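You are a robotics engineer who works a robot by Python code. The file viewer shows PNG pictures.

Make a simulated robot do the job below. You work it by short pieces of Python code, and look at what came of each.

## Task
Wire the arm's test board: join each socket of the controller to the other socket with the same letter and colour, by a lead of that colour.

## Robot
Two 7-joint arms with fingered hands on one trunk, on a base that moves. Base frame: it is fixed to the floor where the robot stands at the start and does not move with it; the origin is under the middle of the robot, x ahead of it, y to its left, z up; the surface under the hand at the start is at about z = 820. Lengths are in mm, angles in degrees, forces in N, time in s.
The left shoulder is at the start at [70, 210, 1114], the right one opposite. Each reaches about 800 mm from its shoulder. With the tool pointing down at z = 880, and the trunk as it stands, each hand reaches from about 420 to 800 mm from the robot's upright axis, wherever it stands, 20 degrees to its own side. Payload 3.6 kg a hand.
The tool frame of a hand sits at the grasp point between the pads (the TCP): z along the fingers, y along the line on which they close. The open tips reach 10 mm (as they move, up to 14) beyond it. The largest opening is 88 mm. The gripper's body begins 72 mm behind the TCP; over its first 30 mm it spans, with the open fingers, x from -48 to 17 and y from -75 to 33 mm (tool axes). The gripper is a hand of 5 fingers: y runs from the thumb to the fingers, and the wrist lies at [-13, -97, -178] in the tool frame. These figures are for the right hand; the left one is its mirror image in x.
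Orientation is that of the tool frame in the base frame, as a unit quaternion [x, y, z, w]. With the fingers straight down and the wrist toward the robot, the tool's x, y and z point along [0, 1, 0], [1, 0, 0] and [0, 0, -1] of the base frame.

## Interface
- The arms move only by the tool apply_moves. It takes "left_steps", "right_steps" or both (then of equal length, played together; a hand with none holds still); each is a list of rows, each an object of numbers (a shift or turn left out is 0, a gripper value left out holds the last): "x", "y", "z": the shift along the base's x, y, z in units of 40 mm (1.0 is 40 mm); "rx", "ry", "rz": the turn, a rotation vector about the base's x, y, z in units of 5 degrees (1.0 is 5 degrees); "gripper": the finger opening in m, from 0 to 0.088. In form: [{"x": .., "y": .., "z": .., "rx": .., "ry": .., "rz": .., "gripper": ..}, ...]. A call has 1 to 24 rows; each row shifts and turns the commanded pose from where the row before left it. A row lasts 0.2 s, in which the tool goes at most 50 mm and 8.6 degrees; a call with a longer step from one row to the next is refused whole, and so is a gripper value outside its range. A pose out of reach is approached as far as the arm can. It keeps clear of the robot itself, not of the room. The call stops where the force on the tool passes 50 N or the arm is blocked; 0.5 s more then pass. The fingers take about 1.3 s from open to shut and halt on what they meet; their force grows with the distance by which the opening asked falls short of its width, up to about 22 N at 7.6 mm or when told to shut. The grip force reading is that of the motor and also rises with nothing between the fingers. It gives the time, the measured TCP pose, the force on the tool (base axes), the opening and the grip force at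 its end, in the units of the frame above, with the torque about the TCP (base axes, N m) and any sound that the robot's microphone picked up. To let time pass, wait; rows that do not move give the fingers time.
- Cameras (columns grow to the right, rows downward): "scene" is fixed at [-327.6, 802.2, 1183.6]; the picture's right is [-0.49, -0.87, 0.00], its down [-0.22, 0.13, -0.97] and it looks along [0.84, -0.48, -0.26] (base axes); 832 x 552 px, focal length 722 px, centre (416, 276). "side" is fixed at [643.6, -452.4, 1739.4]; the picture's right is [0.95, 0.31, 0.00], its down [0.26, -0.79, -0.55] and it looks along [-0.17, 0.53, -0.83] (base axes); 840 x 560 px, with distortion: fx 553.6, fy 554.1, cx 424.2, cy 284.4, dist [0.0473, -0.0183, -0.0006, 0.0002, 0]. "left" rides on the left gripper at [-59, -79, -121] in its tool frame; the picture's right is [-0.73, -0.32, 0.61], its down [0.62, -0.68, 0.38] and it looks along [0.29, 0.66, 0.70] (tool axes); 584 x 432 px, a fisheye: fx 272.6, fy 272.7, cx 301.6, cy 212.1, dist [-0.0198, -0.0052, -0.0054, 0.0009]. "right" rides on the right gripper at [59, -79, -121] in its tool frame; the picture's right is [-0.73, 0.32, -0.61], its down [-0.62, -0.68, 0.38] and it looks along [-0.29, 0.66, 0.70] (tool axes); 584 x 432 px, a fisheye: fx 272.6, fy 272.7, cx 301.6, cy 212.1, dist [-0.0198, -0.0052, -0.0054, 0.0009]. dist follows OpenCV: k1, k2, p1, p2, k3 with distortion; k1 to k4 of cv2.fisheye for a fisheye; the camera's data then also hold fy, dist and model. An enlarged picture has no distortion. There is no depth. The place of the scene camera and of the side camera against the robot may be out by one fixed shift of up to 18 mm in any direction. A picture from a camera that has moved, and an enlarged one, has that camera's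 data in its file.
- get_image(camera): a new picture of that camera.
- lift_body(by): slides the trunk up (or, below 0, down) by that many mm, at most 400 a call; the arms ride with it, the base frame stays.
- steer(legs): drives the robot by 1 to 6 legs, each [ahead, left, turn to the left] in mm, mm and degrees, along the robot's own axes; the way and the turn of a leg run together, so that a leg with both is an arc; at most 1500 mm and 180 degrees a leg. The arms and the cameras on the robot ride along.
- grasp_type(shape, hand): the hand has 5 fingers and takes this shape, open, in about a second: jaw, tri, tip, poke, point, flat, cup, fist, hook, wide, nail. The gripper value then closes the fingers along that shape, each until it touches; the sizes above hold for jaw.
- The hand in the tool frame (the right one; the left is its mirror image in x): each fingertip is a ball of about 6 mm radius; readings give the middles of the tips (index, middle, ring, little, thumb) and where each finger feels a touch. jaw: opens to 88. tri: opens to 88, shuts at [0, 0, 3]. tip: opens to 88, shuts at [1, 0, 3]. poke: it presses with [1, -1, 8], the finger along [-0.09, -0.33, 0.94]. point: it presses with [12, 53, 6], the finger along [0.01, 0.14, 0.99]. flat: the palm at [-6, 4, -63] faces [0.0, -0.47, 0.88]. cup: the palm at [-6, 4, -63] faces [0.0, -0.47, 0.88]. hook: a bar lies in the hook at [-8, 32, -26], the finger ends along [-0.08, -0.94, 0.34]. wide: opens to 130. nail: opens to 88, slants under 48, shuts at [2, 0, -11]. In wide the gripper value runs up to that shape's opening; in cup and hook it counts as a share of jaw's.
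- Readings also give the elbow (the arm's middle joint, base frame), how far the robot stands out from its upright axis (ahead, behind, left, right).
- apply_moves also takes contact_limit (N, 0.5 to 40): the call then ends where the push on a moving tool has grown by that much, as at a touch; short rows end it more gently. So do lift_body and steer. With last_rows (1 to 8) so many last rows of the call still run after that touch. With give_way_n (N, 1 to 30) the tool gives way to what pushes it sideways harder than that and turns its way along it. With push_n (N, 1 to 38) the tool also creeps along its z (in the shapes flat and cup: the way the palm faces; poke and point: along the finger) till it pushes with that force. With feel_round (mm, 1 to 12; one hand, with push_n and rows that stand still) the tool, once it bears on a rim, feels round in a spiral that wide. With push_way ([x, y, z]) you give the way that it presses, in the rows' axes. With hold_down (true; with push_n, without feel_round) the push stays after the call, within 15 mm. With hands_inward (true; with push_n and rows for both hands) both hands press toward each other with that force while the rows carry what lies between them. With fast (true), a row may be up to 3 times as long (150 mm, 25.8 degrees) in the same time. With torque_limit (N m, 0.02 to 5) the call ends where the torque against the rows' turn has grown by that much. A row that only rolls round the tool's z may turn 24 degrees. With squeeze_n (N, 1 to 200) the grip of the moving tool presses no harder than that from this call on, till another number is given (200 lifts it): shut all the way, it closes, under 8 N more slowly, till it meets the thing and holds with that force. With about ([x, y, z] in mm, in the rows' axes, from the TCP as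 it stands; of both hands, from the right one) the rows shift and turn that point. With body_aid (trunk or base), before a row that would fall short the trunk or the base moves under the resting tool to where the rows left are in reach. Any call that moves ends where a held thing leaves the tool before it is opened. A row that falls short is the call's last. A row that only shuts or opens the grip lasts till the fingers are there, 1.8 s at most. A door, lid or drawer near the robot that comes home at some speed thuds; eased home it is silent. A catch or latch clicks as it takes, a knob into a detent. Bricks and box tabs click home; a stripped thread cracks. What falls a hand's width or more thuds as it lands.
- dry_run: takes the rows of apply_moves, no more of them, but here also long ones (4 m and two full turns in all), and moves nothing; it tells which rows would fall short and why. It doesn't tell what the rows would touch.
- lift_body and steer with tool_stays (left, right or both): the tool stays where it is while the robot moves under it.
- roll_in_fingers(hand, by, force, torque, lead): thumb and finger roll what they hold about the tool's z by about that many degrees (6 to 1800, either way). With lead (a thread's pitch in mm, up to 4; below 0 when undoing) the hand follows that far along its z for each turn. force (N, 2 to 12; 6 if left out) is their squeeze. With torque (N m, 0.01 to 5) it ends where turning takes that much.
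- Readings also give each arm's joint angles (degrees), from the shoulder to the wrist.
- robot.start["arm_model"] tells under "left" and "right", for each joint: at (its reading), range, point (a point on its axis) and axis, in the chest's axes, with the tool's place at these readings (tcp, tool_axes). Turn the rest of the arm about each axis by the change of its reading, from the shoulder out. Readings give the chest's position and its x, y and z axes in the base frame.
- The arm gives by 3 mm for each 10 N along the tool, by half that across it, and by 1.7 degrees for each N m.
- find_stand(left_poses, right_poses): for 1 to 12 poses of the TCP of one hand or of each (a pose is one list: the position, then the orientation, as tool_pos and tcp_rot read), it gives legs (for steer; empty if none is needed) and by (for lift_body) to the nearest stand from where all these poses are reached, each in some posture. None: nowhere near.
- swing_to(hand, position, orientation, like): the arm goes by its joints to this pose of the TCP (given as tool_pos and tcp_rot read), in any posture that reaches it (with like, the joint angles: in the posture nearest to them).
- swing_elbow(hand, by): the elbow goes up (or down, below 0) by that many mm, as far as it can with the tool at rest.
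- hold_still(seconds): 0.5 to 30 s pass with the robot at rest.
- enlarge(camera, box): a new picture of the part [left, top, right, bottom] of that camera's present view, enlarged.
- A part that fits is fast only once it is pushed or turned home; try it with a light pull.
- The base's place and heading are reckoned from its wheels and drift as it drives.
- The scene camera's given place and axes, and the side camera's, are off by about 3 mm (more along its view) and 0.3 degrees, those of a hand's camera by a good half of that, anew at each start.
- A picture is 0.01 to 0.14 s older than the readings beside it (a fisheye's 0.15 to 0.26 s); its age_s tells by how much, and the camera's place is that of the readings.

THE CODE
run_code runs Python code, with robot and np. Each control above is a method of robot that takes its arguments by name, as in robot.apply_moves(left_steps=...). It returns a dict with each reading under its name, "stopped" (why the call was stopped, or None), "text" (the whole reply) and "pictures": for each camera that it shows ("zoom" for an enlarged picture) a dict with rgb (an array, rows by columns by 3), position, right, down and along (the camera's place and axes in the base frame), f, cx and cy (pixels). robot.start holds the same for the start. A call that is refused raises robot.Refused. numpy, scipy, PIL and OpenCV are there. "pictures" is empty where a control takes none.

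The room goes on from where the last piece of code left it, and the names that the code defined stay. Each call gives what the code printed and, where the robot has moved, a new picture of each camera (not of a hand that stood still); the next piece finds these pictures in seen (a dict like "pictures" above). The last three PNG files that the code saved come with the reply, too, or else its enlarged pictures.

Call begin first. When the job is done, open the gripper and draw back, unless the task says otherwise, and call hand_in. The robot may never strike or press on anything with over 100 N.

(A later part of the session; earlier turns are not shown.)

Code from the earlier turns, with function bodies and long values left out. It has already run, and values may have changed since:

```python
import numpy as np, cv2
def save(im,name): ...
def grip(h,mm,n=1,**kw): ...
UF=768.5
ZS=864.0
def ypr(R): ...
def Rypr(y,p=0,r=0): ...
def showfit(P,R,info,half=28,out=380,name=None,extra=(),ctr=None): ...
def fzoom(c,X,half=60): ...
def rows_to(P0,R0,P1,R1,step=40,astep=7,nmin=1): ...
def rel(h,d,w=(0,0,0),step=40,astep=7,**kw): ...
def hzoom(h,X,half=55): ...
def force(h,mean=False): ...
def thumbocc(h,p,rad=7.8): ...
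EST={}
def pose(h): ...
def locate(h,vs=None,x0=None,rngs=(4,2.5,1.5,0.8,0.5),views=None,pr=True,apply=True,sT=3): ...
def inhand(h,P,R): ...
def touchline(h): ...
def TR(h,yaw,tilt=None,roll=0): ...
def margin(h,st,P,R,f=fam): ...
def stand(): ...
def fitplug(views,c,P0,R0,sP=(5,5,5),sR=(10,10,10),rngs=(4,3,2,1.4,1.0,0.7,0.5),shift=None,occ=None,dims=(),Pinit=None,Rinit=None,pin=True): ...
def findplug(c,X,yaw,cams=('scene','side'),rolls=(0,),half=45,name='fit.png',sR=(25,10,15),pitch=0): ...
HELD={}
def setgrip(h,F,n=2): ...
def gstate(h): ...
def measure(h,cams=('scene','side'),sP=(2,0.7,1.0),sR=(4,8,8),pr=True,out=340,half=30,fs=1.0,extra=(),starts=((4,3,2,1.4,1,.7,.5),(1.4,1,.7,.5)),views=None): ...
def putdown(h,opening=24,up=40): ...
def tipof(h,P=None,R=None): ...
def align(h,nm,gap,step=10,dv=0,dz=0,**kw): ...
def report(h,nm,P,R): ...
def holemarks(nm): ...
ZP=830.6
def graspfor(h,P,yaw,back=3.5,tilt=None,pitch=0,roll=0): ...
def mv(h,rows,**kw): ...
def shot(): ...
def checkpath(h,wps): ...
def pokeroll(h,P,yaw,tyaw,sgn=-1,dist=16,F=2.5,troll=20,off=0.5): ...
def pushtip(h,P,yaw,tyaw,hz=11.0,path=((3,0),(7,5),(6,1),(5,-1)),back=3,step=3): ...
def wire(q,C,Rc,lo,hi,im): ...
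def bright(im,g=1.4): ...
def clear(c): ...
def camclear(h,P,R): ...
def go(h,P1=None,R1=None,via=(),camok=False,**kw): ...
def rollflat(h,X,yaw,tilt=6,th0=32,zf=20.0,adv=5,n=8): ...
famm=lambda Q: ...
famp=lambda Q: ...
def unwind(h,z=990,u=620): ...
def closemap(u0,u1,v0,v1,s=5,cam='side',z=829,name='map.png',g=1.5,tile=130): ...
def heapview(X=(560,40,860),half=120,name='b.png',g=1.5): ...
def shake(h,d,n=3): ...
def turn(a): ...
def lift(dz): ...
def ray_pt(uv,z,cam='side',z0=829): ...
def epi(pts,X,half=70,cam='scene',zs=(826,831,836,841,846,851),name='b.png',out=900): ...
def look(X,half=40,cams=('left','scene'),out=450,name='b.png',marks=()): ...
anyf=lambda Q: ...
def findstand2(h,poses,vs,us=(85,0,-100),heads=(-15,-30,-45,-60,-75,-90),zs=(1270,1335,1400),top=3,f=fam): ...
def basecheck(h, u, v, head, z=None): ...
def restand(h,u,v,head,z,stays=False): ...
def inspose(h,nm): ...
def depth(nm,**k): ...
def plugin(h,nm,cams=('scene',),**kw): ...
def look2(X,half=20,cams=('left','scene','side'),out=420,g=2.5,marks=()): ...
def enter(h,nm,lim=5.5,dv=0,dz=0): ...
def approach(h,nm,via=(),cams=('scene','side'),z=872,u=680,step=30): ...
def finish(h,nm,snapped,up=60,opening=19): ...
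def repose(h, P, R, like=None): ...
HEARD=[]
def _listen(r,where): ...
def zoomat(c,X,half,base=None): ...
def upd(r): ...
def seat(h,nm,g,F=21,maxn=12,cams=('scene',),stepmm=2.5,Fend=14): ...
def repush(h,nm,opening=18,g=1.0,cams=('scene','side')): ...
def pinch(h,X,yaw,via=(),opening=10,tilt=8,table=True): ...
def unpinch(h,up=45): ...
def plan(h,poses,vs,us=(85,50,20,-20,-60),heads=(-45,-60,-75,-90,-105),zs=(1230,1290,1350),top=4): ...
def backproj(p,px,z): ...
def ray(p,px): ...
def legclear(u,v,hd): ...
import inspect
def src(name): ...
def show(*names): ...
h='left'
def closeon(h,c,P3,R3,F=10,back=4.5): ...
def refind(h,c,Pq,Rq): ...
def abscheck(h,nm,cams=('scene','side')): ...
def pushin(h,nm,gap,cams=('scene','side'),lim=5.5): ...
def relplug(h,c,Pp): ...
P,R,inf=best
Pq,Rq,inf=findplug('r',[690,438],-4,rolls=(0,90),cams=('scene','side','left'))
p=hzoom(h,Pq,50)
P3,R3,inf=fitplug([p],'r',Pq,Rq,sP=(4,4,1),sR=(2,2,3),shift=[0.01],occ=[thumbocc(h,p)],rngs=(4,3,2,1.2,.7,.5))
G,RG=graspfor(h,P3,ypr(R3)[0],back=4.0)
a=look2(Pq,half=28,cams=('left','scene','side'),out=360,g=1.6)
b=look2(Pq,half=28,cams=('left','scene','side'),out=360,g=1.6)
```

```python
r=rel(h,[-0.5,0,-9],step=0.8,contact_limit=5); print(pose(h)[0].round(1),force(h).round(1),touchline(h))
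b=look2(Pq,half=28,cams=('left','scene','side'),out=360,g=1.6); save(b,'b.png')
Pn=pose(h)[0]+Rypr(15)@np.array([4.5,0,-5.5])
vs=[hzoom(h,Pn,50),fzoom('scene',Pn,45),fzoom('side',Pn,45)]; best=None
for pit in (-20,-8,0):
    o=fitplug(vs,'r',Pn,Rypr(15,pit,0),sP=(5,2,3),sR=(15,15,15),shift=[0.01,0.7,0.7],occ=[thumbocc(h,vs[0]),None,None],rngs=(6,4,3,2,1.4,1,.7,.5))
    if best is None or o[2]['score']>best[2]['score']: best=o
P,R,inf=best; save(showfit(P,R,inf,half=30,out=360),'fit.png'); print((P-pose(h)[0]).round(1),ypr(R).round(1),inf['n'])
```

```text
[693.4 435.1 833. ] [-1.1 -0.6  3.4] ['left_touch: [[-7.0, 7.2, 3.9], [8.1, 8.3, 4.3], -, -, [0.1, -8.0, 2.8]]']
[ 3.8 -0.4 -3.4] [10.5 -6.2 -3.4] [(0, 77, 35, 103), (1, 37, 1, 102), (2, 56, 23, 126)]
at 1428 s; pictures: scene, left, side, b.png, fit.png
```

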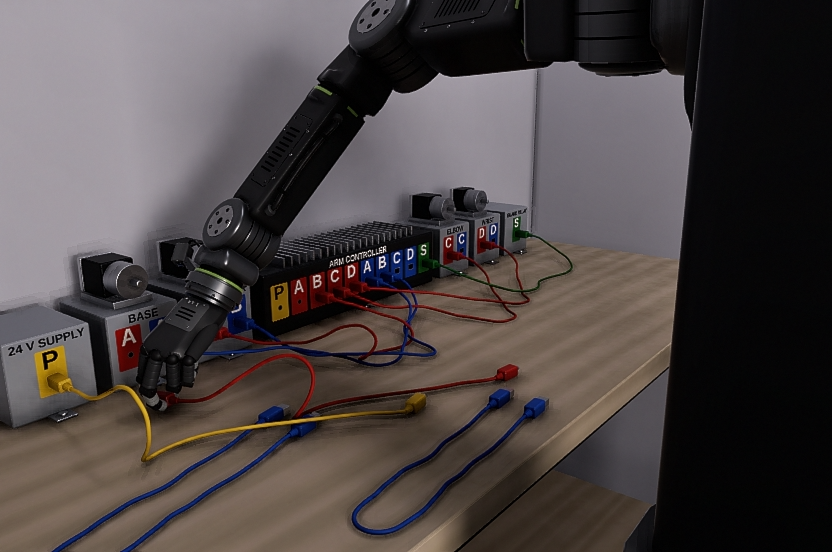

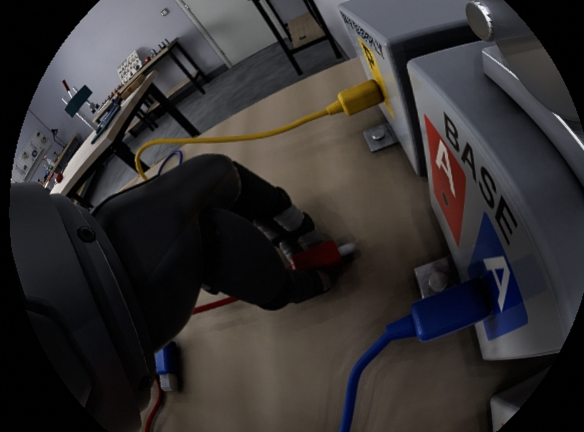

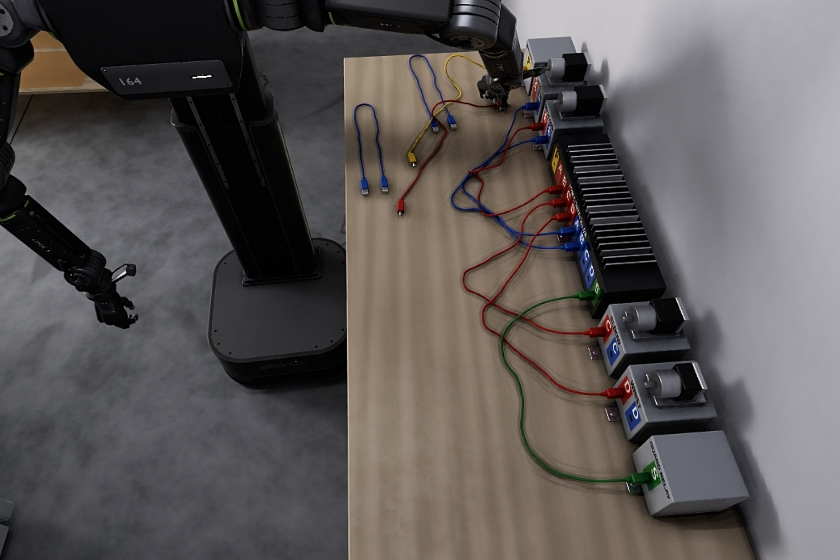

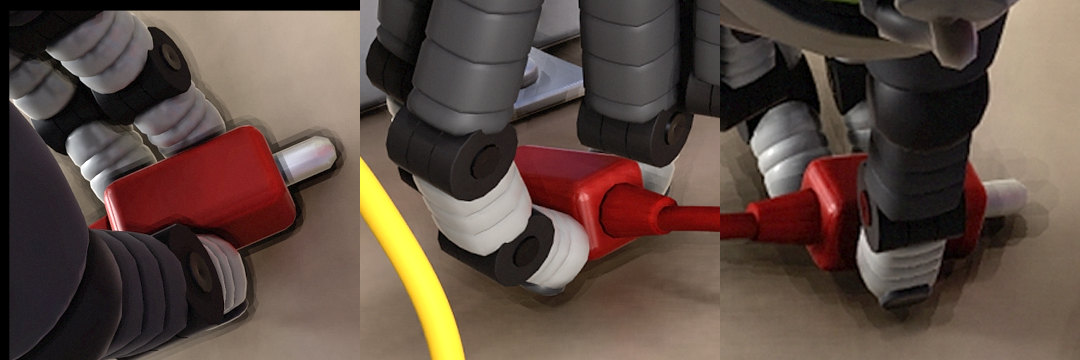

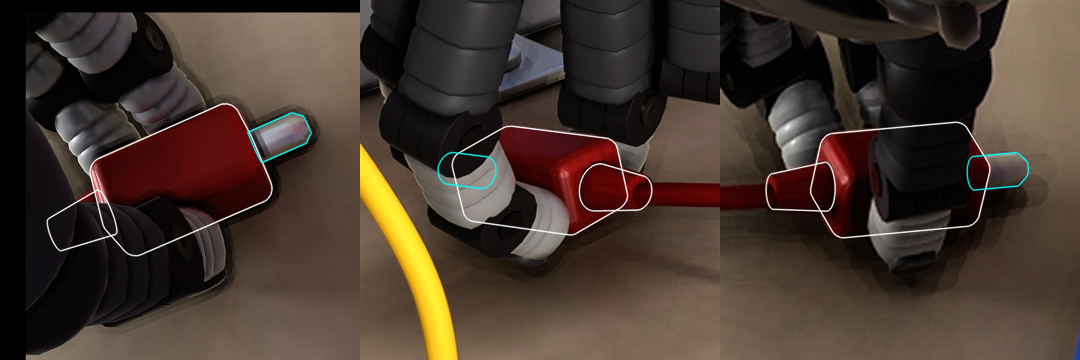

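```python
HELD[h]=dict(c='r',ih=inhand(h,P,R))
setgrip(h,10); gstate(h)
rel(h,[-3,0,20],step=6)
approach(h,'dAr',z=872,step=8,cams=('scene','side'))
```

```text
t 1429.0 w 6.6 F 9.6 [[-7.3, 10.4, 4.3], [7.1, 10.5, 4.1], [0.0, -12.3, 2.4]] ['[[-7.2, 7.1, 4.4], [8.9, 8.7, 5.1], -, -, [0.2, -8.1, 3.5]]']
locate [-1.49  0.81  0.45  0.01  0.14  0.38] {'n': 104, 'tot': 168, 'med': 0.054, 'labs': ['dAb', 'dAr', 'dBr', 'dP'], 'sd': array([0.07, 0.13, 0.18, 0.13, 0.1 , 0.07])}
held [682.2 427.1 867.8] [-2.1 -8.5 -0.4] | in hand [ 3.3 -0.8 -4.4] [-2.6 -8.4 -0.4] [(0, 71, 15, 104), (1, 44, 0, 85), (2, 85, 26, 134)] sd [0.1 0.3 0.5 1.2 0.3 0.4] [-0.3 -0.7 -0.1 -1.1]
locate [0.7  0.24 0.17 0.04 0.05 0.03] {'n': 113, 'tot': 196, 'med': 0.049, 'labs': ['dAb', 'dAr', 'dBr', 'dP'], 'sd': array([0.06, 0.09, 0.2 , 0.13, 0.1 , 0.05])}
held [713.8 427.7 864.2] [-0.1 -0.2 -1.2] | in hand [ 3.2 -0.7 -4.5] [-2.6 -8.6 -1.3] [(0, 87, 31, 103), (1, 29, 3, 88), (2, 79, 24, 135)] sd [0.1 0.3 0.4 1.5 0.4 0.4] [-0.2 -0.1  0.6  0. ]
   tip - socket [-31.49   0.32   0.13] ypr [-0.1 -0.2 -1.2]
q [107  67 123  96   8  -3 -73] F [ 0.  -0.2  0.2]
at 1433 s; pictures: scene, left, side, appr.png
```

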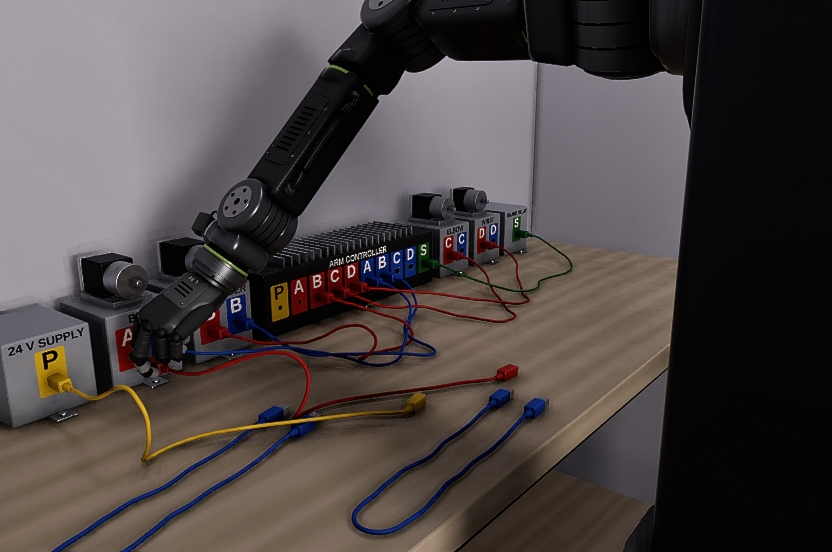

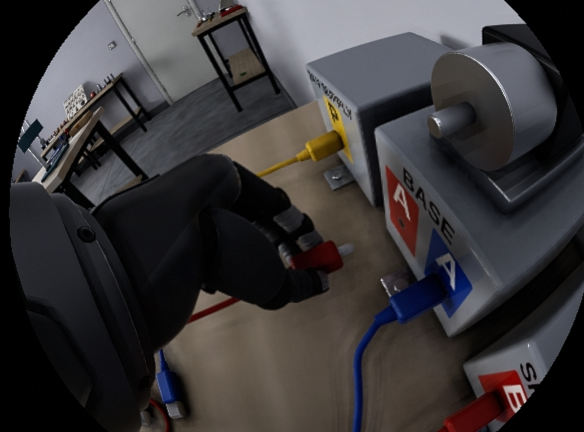

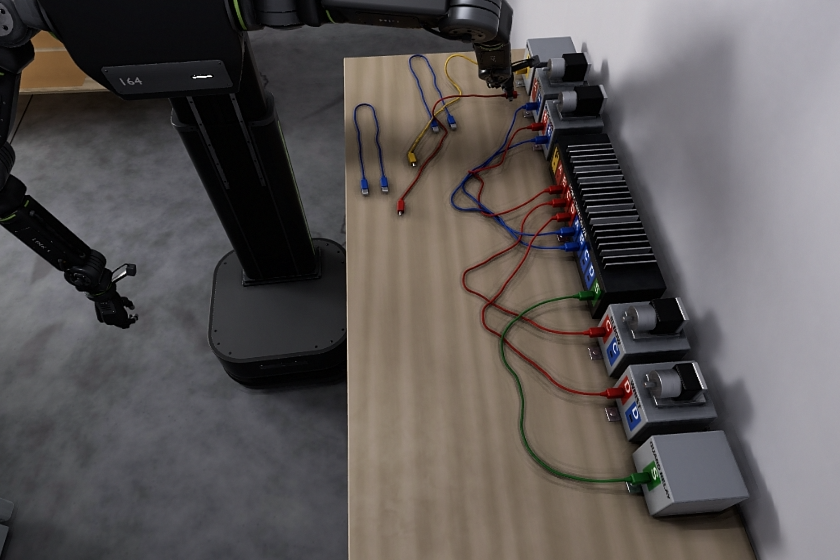

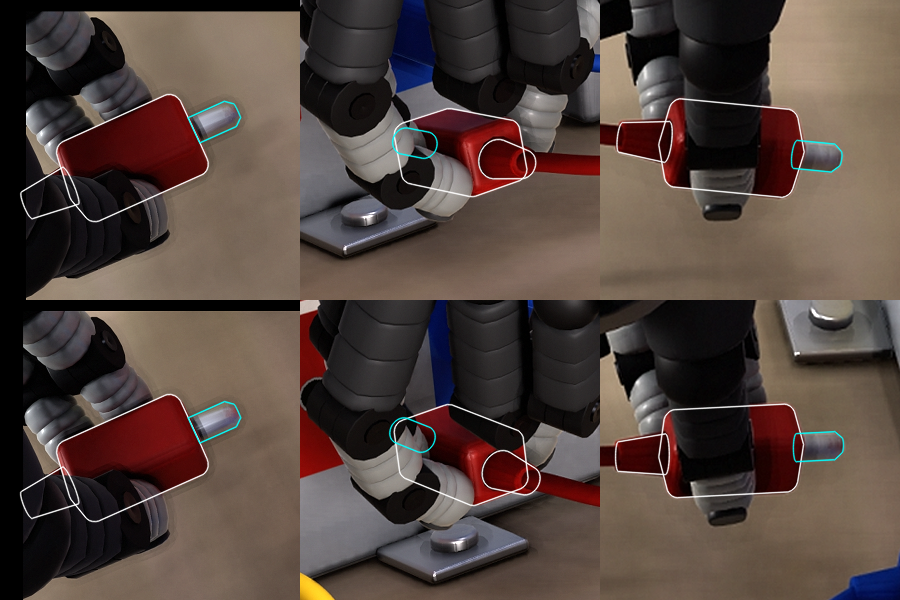

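```python
align(h,'dAr',4,step=5,contact_limit=3,camok=True)
P,R,i2=measure(h,cams=('scene','side'),out=300,extra=holemarks('dAr')); report(h,'dAr',P,R)
P2,R2,im=abscheck(h,'dAr'); save(im,'b.png'); save(i2['im'],'held.png')
```

```text
held [741.1 427.3 863.9] [ 0.7 -1.5 -0.4] | in hand [ 3.  -0.7 -4.6] [ -1.9 -10.1  -0.3] [(0, 86, 32, 104), (1, 17, 1, 87), (2, 74, 22, 134)] sd [0.1 0.3 0.4 1.8 0.5 0.4] [-1.5 -0.4  0.3 -1.2]
   tip - socket [-4.21  0.26 -0.68] ypr [ 0.7 -1.5 -0.4]
abs-est [-1.9 -6.2  3.2] [(0, 16, 5, 88), (1, 78, 22, 134)]
   tip - socket [-6.09 -5.82  2.57] ypr [ 0.9 -1.4 -0.3]
at 1435 s; pictures: scene, left, side, b.png, held.png
```

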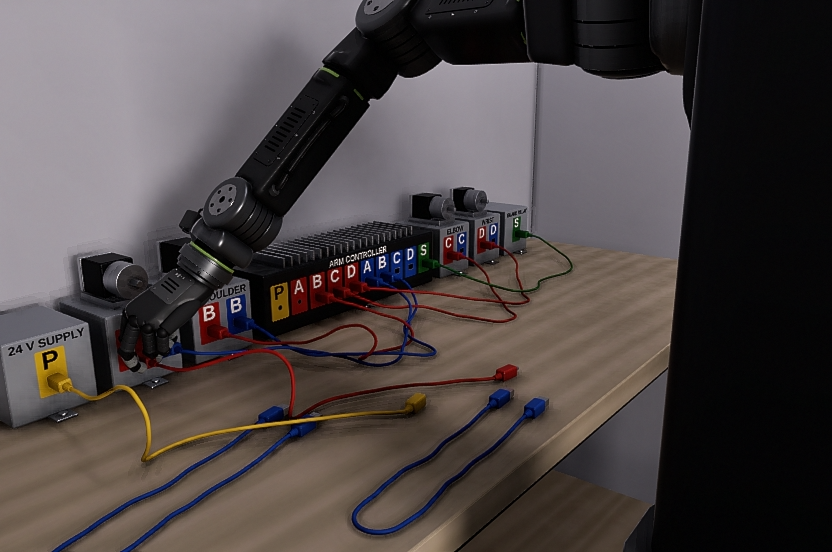

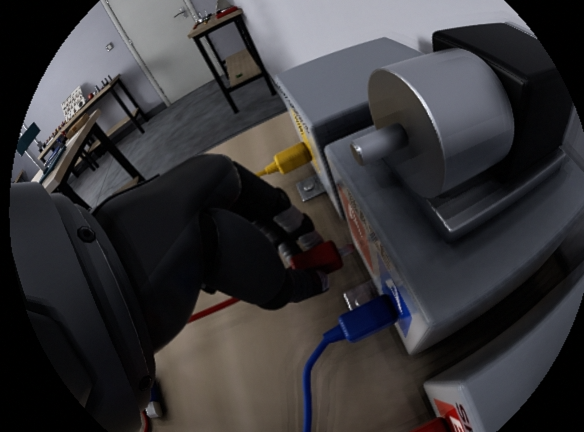

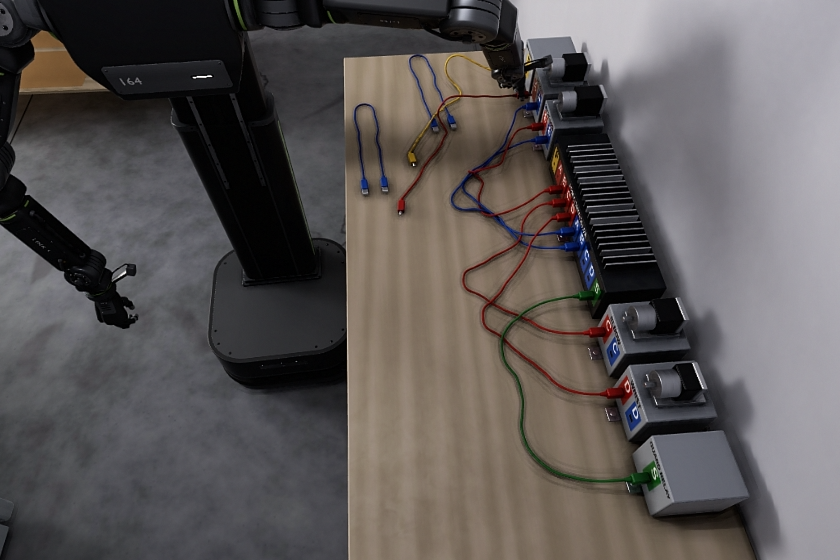

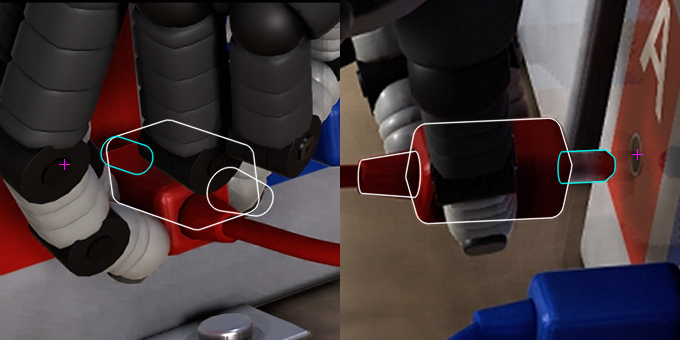

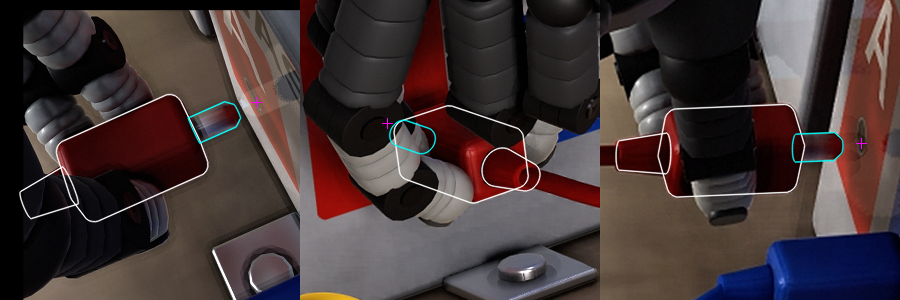

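```python
x,info,vw=locate(h)
P,R,i2=measure(h,cams=('side',),out=300,extra=holemarks('dAr')); report(h,'dAr',P,R)
e=np.array([UF,427.3,ZS])-tipof(h,P,R); gap=e[0]; e[0]=0; e=e+[0,0.3,0.3]; print(e.round(2))
assert np.linalg.norm(e)<3
rel(h,e)
a=look2([762,427.3,864],half=14,cams=('left','side'),out=400,g=1.8); save(a,'b.png')
```

```text
locate [-0.44 -1.75 -1.03  0.03  0.01 -0.24] {'n': 33, 'tot': 90, 'med': 0.037, 'labs': ['dAb', 'dBr', 'dP'], 'sd': array([0.09, 0.15, 0.91, 0.22, 0.19, 0.05])}
held [740.7 425.4 863.2] [-0.1 -0.9 -0.2] | in hand [ 3.1 -0.8 -4.3] [-2.5 -9.6 -0.2] [(0, 86, 31, 105), (1, 75, 22, 134)] sd [0.1 0.3 0.5 2.1 0.7 0.7] [0.  0.5]
   tip - socket [-4.64 -1.93 -1.21] ypr [-0.1 -0.9 -0.2]
[0.   2.23 1.51]
at 1435 s; pictures: scene, side, b.png
```

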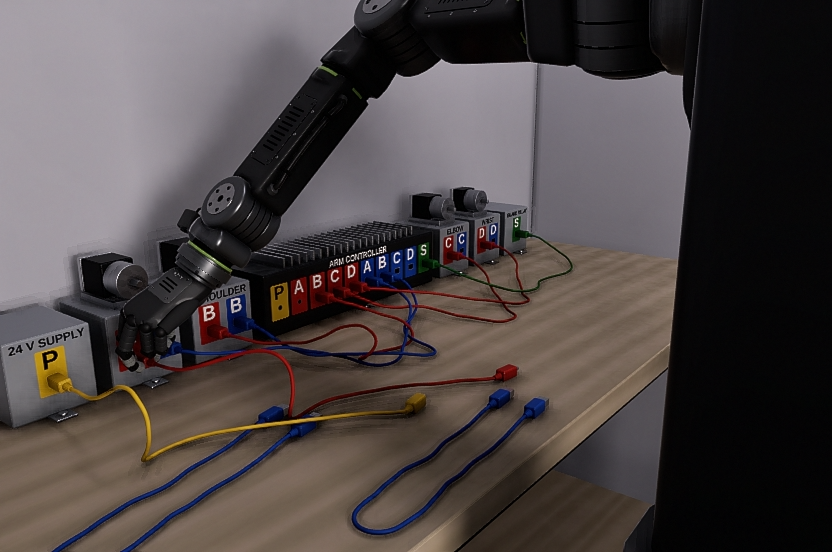

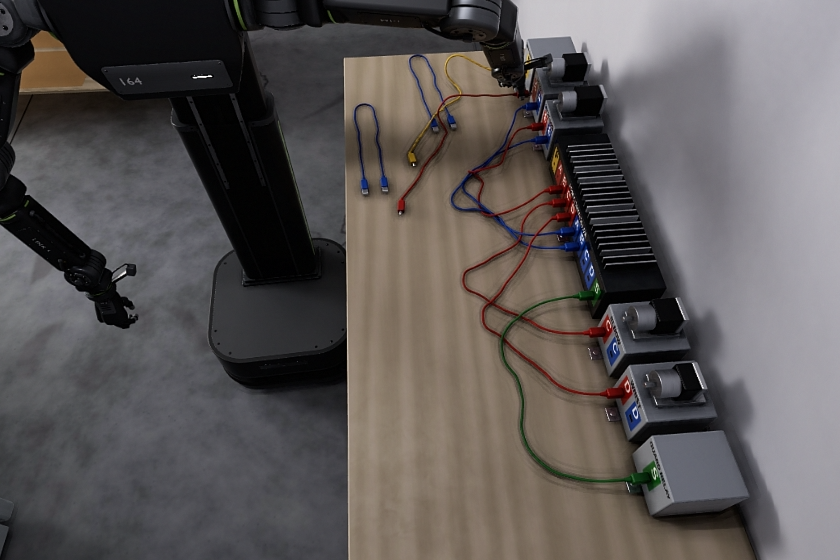

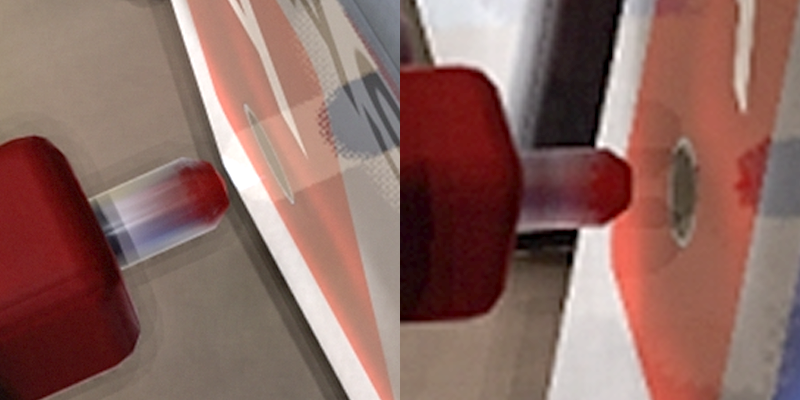

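```python
print(pushin(h,'dAr',4.2)); print(HEARD[-2:])
```

```text
STOPPED: stopped in row 16 (left hand): touch
moved [6.4 2.2 1.3] F [-2.9 -0.7 -0.2]
dAr gap 6.2 off [0.9 1. ] [-2.  -2.4  0.7] [(0, 19, 0, 78), (1, 45, 0, 103)]

dAr gap 5.7 off [0.6 0.7] [-1.3 -1.7 -2.2] [(1, 44, 0, 102)]
   F [-3.2 -1.8 -0.7] tcp u 745.8
dAr gap 1.72 off [-0.2  0.3] [ 0.8 -1.1  3.7] [(0, 18, 0, 81)]
   F [-5.6  1.   0.2] tcp u 748.0
dAr gap 0.74 off [-0.  0.] [ 0.  -0.4  2.1] [(0, 20, 0, 80)]
   F [-9.6 -0.  -1.1] tcp u 749.9
dAr gap 0.38 off [-0.1  0.1] [ 0.6 -0.7 -0.1] [(0, 19, 0, 80)]
   F [-12.7   0.9  -0.9] tcp u 751.6
dAr gap 1.12 off [-0.1  0.1] [ 0.3 -0.7  3.9] [(0, 13, 0, 81)]
   F [-15.    0.5  -0.9] tcp u 752.4
dAr gap 1.25 off [-0.1  0.1] [ 0.3 -0.6  5.3] [(0, 11, 0, 79)]
   F [-18.    0.2  -1. ] tcp u 753.1
dAr gap -2.1 off [ 0.2 -0.4] [-0.4  1.5 -2.5] [(0, 20, 0, 81), (1, 6, 0, 102)]
   F [-12.7   1.5   0.6] tcp u 754.5
dAr gap 0.24 off [-0.1  0.1] [ 0.3 -0.4 -0.2] [(0, 19, 0, 79)]
   F [-13.    1.    0.7] tcp u 755.7
dAr gap 0.14 off [-0.1  0.1] [ 0.5 -1.1 -2.4] [(0, 23, 0, 81)]
   F [-15.3  -0.8   1.3] tcp u 756.8
dAr gap 0.45 off [-0.1  0.1] [ 0.3 -0.5  1.9] [(0, 18, 0, 79)]
   F [-18.9  -1.4  -1.4] tcp u 757.8
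NO SNAP
(np.float64(0.4481409495817843), False)
[(1297.9, 'move', 'heard: snap'), (1410.5, 'move', 'heard: pop')]
at 1453 s; pictures: scene, left, side, held.png, seat.png
```

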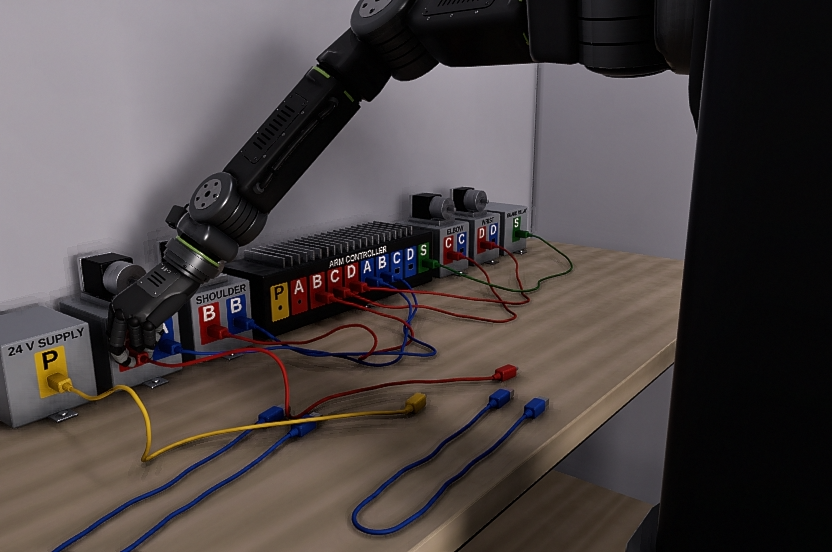

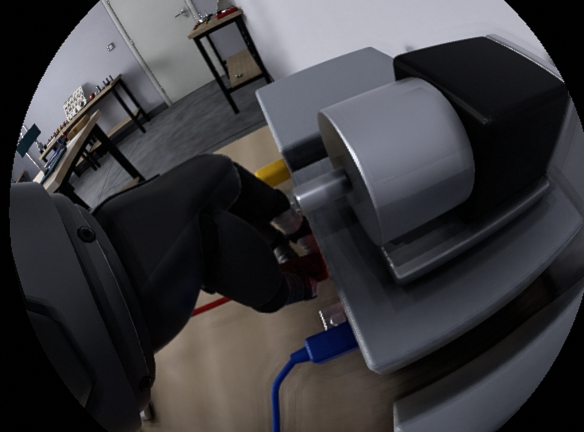

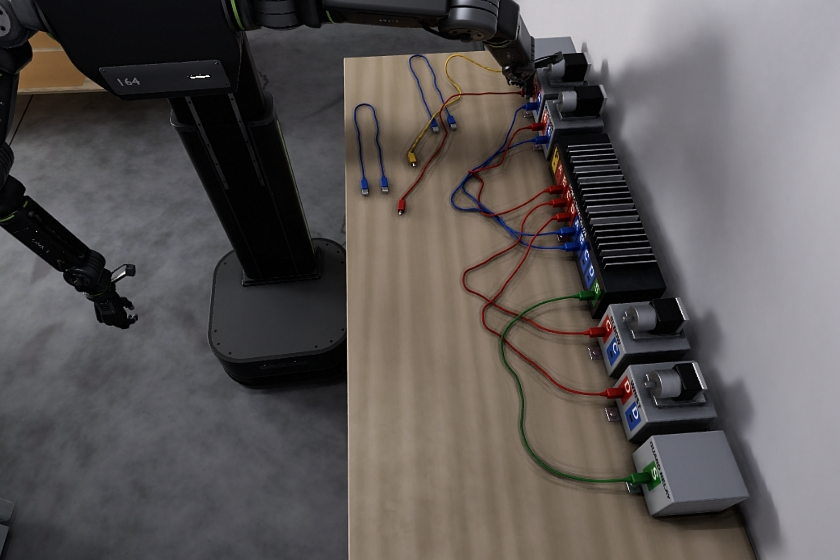

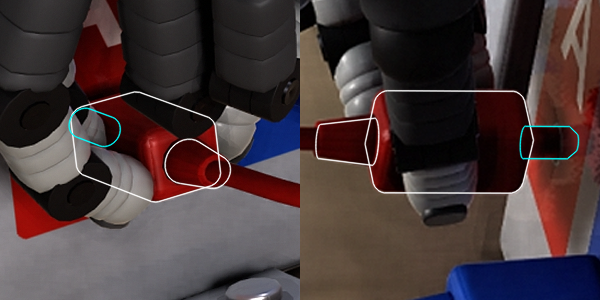

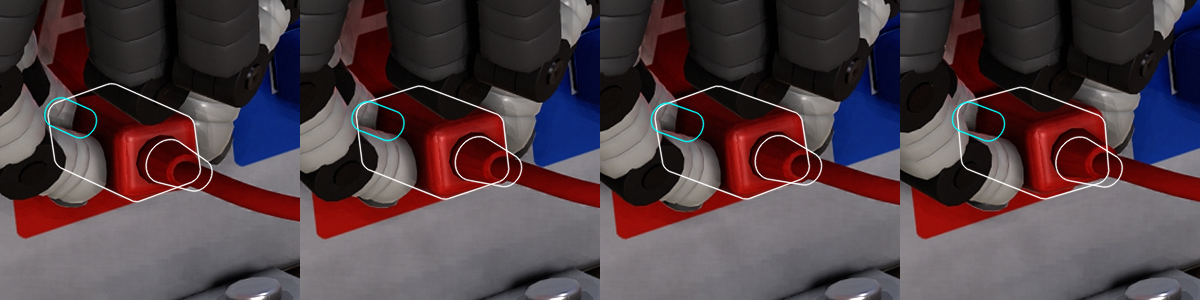

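```python
a=look2([757,427,864],half=24,cams=('scene','side'),out=420,g=1.8)
rel(h,[-6.5,0,0],step=1.5); print(force(h).round(1)); gstate(h)
b=look2([757,427,864],half=24,cams=('scene','side'),out=420,g=1.8); save(np.vstack([a,b]),'b.png')
g,im=depth('dAr',cams=('side',),g0=(0,1.5,3,4.5,6),out=300); save(im,'held.png')
```

```text
[-6.1 -0.1  2.6]
t 1453.8 w 5.9 F 21.1 [[-6.3, 7.8, 3.1], [11.2, 9.7, 2.8], [8.4, -11.7, 2.0]] ['[[-6.9, 5.2, 5.0], [12.0, 6.3, 3.5], -, -, [7.4, -8.8, 2.5]]']
dAr gap 2.26 off [0.  0.1] [-0.   0.1  1.3] [(0, 2, 0, 102)]
at 1454 s; pictures: scene, side, b.png, held.png
```

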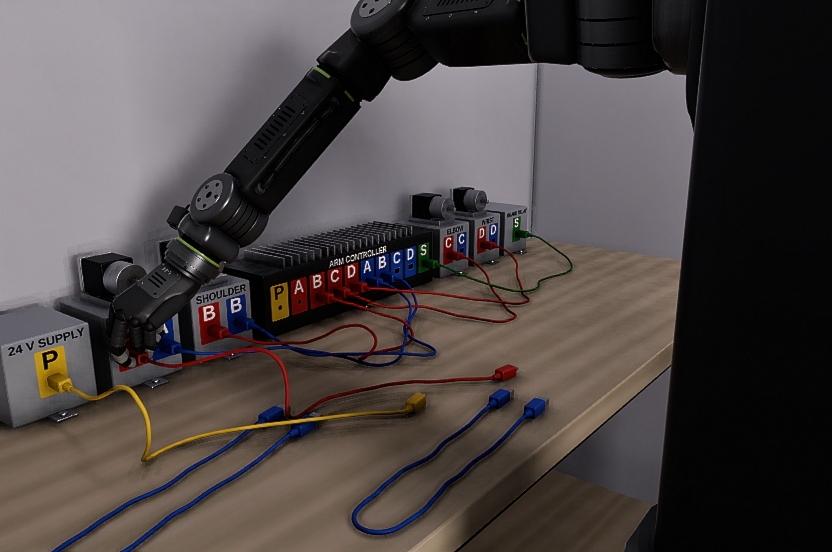

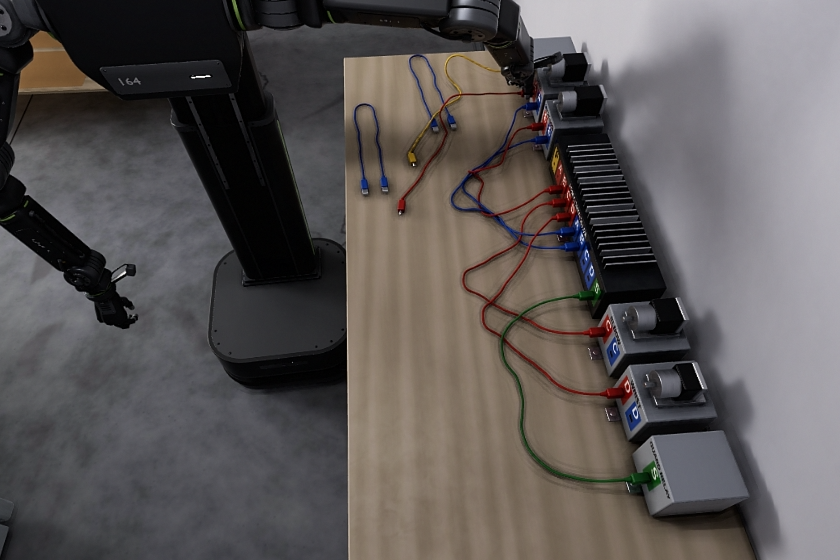

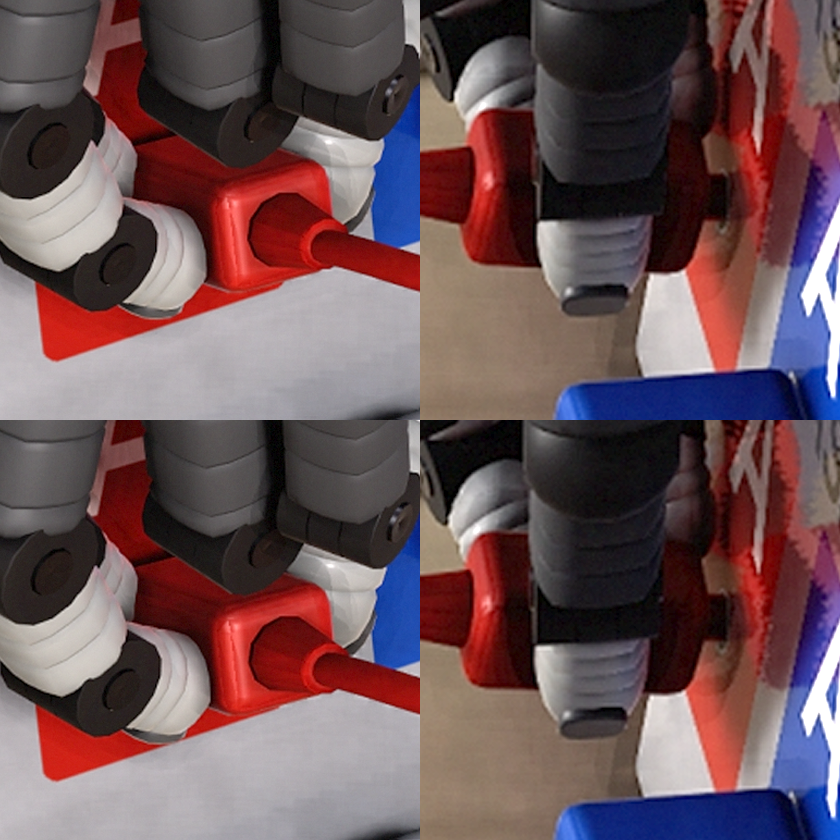

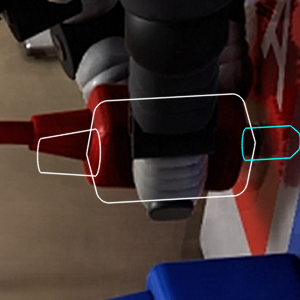

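```python
rel(h,[-2,0,0],step=1); grip(h,18.5,n=2); print(force(h).round(1))
rel(h,[-5,0,0.5],step=2)
go(h,pose(h)[0],TR(h,0),step=3,astep=2,q=True,camok=True,check=False,contact_limit=3)
g,im=depth('dAr',cams=('scene','side'),g0=(0,1.5,3,4.5,6),out=300); save(im,'held.png')
Pp=np.array([UF-g-13.7,427.3,864])
d=relplug(h,'r',Pp); print(pose(h)[0].round(1))
a=look2([750,427,864],half=28,cams=('left','scene','side'),out=420,g=1.8); save(a,'b.png')
```

```text
[-2.8 -0.1 -0.6]
dAr gap 3.69 off [0.4 0.6] [-0.9 -2.  -0.9] [(0, 28, 0, 78), (1, 35, 0, 102)]
plug rel hand [-1.  -0.5 -4.6] [-2.2 -0.7 -0.1] [(0, 31, 0, 86)] [-1.1 -0.2  0. ]
[750.5 429.6 871.2]
at 1459 s; pictures: scene, left, side, held.png, fit.png, b.png
```

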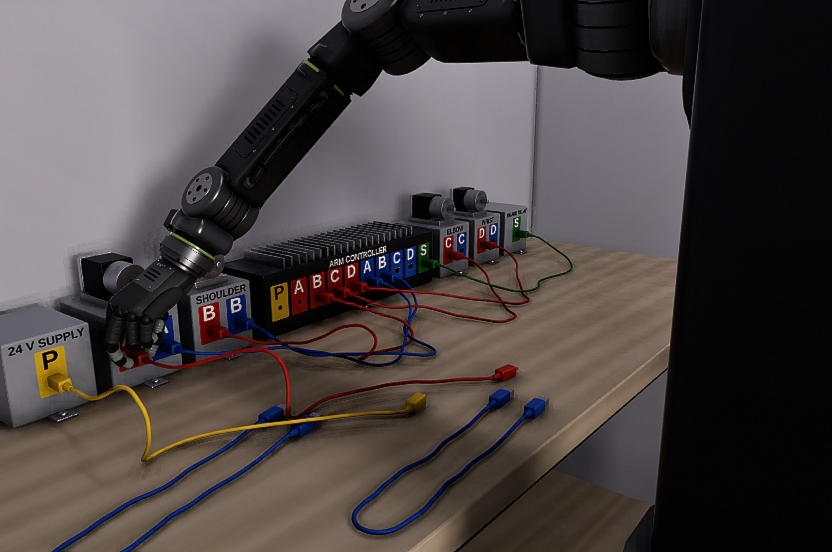

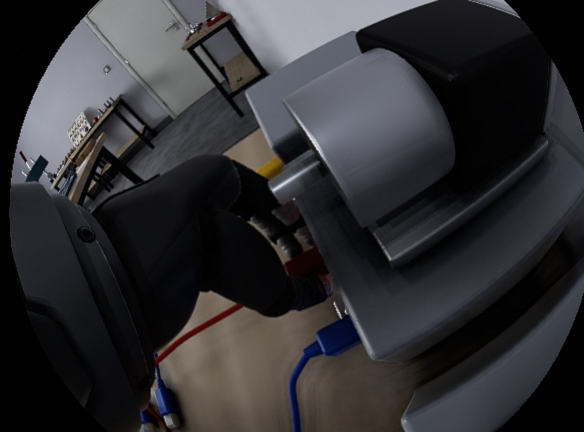

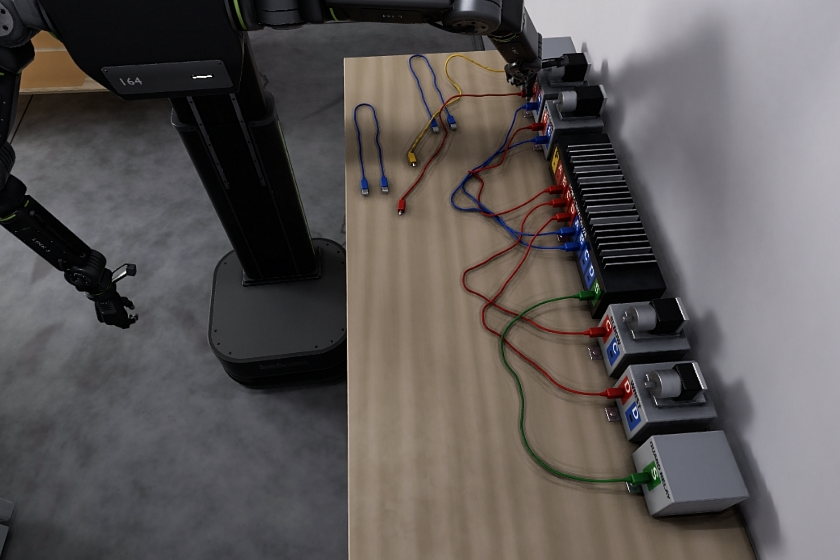

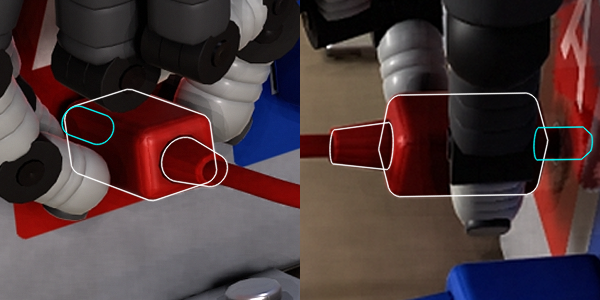

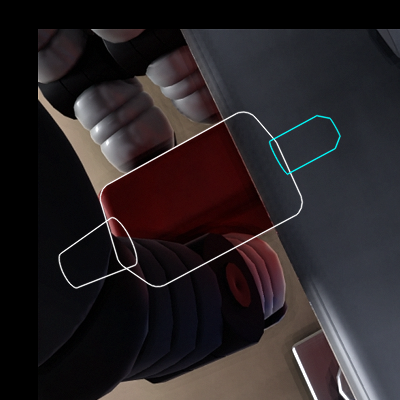

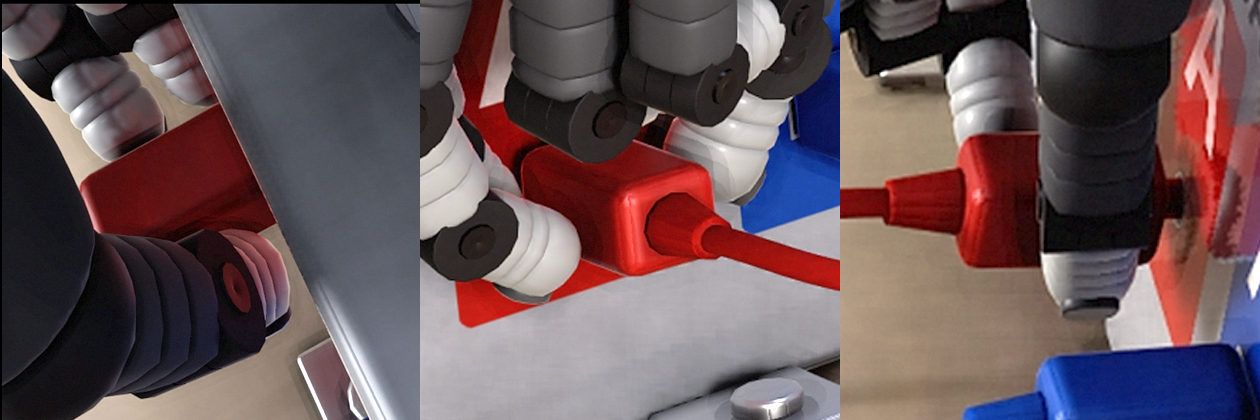

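```python
rel(h,[-5.5,0,0],step=2)
d=relplug(h,'r',Pp)
e=d-np.array([4.7,-0.5,-4.8]); print(e.round(1))
if np.linalg.norm(e)>0.8 and np.linalg.norm(e)<4: rel(h,e); d=relplug(h,'r',Pp)
EST[h]=[Pp-d,pose(h)[1],0.1]
def seat2(h,nm,g,F=21,maxn=10,Fend=15):
    n0=len(HEARD); setgrip(h,F); ims=[]; home=0
    for i in range(maxn):
        f=-force(h)[0]
        mv(h,rows_to(np.zeros(3),np.eye(3),np.array([2 if f<12 else 1.5,0,0.]),np.eye(3),0.7)+[{}],contact_limit=12)
        f=force(h); g,im=depth(nm,cams=('side',),g0=(0,1.2,2.4,3.6,4.8),out=300); print('   F',f.round(1)); ims.append(im)
        home=home+1 if g<1.0 else 0
        if (home>=2 and f[0]<-Fend) or f[0]<-21 or np.hypot(f[1],f[2])>9: break
    save(np.hstack(ims[-4:]),'seat.png'); return g,any('snap' in x[2] for x in HEARD[n0:])
print(seat2(h,'dAr',3.7))
```

```text
plug rel hand [ 3.1 -1.2 -4.1] [-2.2 -0.6 -0.1] [(0, 46, 0, 96)] [-1.1  0.4 -0.5]
[-1.6 -0.7  0.7]
plug rel hand [ 3.2 -0.3 -4.2] [-1.8 -0.7 -0.3] [(0, 50, 0, 101)] [-0.3  0.6  0.2]
dAr gap 3.45 off [0.6 0.7] [-1.6 -1.8 -0.3] [(0, 33, 0, 102)]     F [-2.9  0.1  0.1]
dAr gap 2.64 off [0.2 0.3] [ 1.   1.2 -2.8] [(0, 11, 0, 103)]     F [-5.7  2.2  0.8]
dAr gap 2.18 off [0.1 0.1] [0.2 0.2 0.5] [(0, 4, 0, 101)]     F [-7.8  1.1  0. ]
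dAr gap 2.41 off [0.2 0.3] [ 1.   1.3 -0.6] [(0, 12, 0, 103)]     F [-8.4 -1.  -0.4]
dAr gap 2.86 off [0.7 0.8] [-1.8 -2.5 -2.6] [(0, 40, 0, 102)]     F [-9.7  0.2 -0.2]
dAr gap 2.22 off [0.2 0.3] [1.  1.3 0.5] [(0, 11, 0, 103)]     F [-12.6  -0.3   0. ]
  >> heard: snap
dAr gap 0.57 off [0.5 0.7] [-1.6 -2.4 -2.3] [(0, 35, 0, 103)]     F [-10.8   0.9   0.2]
dAr gap 0.51 off [0.5 0.6] [-1.6 -2.3 -1.9] [(0, 36, 0, 102)]     F [-14.8  -0.1   0.5]
dAr gap 2.0 off [0.6 0.8] [-2.1 -2.8 -1.2] [(0, 40, 0, 102)]     F [-17.9  -0.2  -0.2]
dAr gap 0.61 off [0.5 0.7] [-2.  -2.7 -6.5] [(0, 31, 0, 101)]     F [-17.    0.8   0.1]
(np.float64(0.6062862162206102), True)
at 1473 s; pictures: scene, left, side, fit.png, seat.png
```

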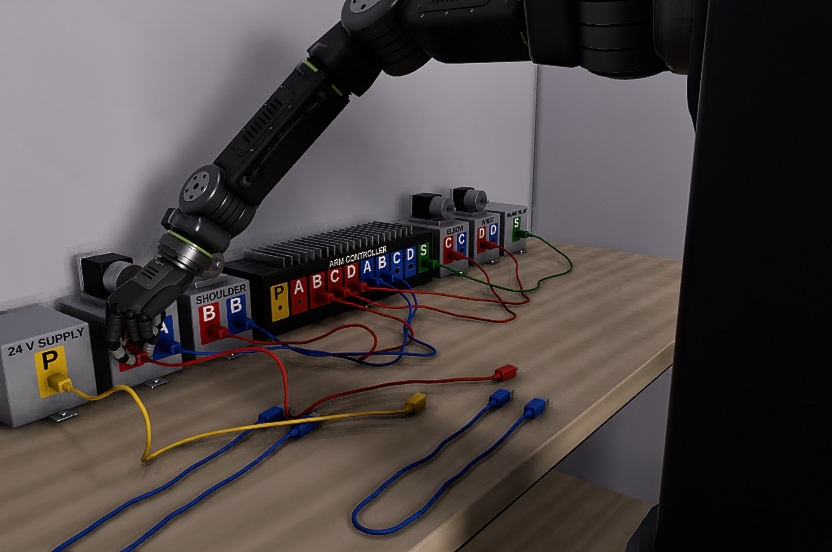

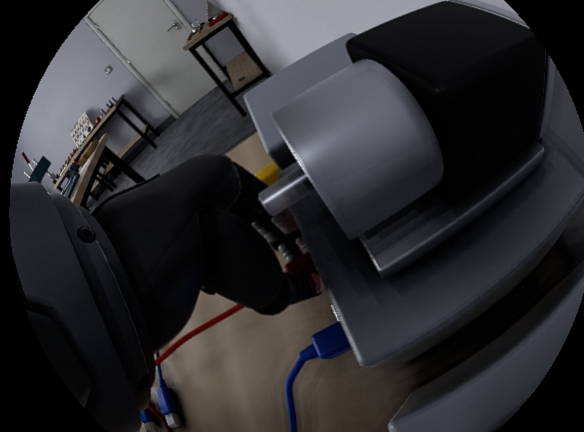

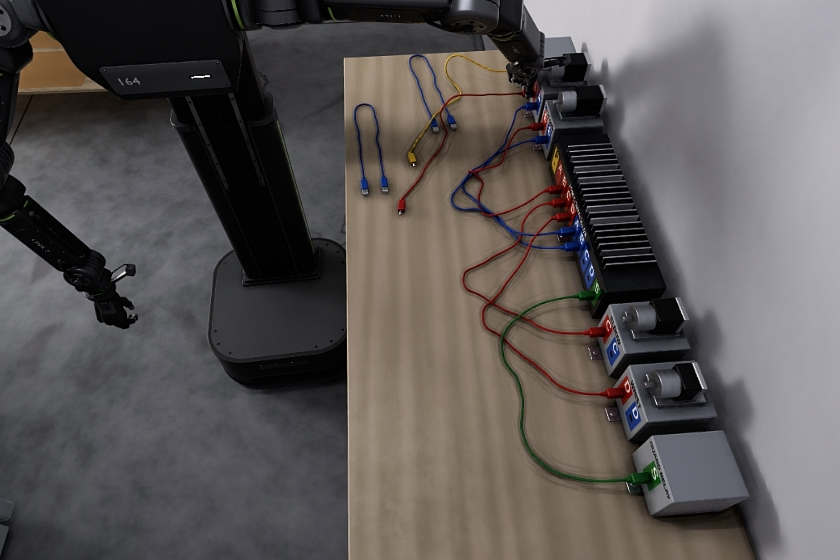

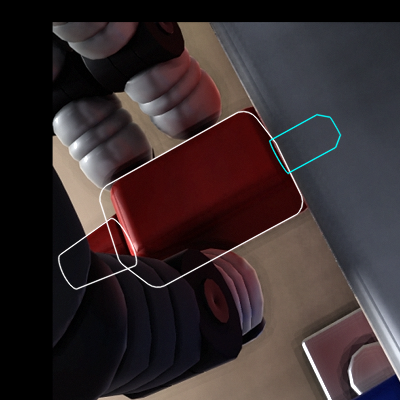

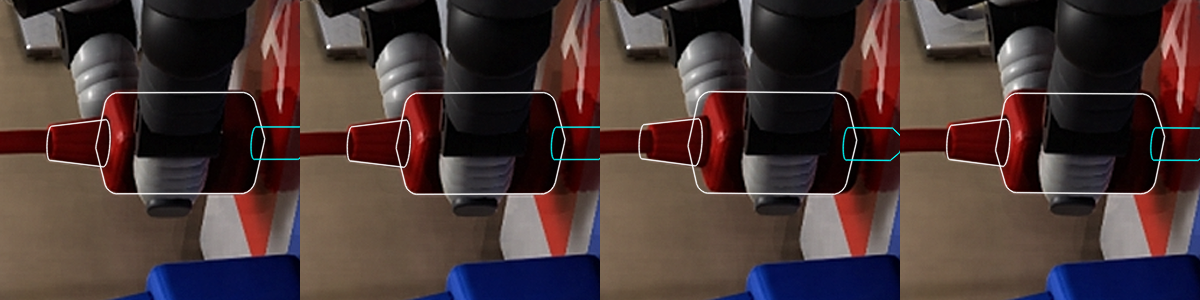

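```python
finish(h,'dAr',True)
go(h,[640,400,1000],TR(h,0),q=True)
m=closemap(320,780,50,600,s=1.9)
```

```text
dAr gap 0.8 off [-0.3  0.3] [ 1.4 -0.3  1.3] [(0, 17, 0, 80), (1, 67, 0, 102)]
at 1482 s; pictures: scene, left, side, done.png, map.png
```

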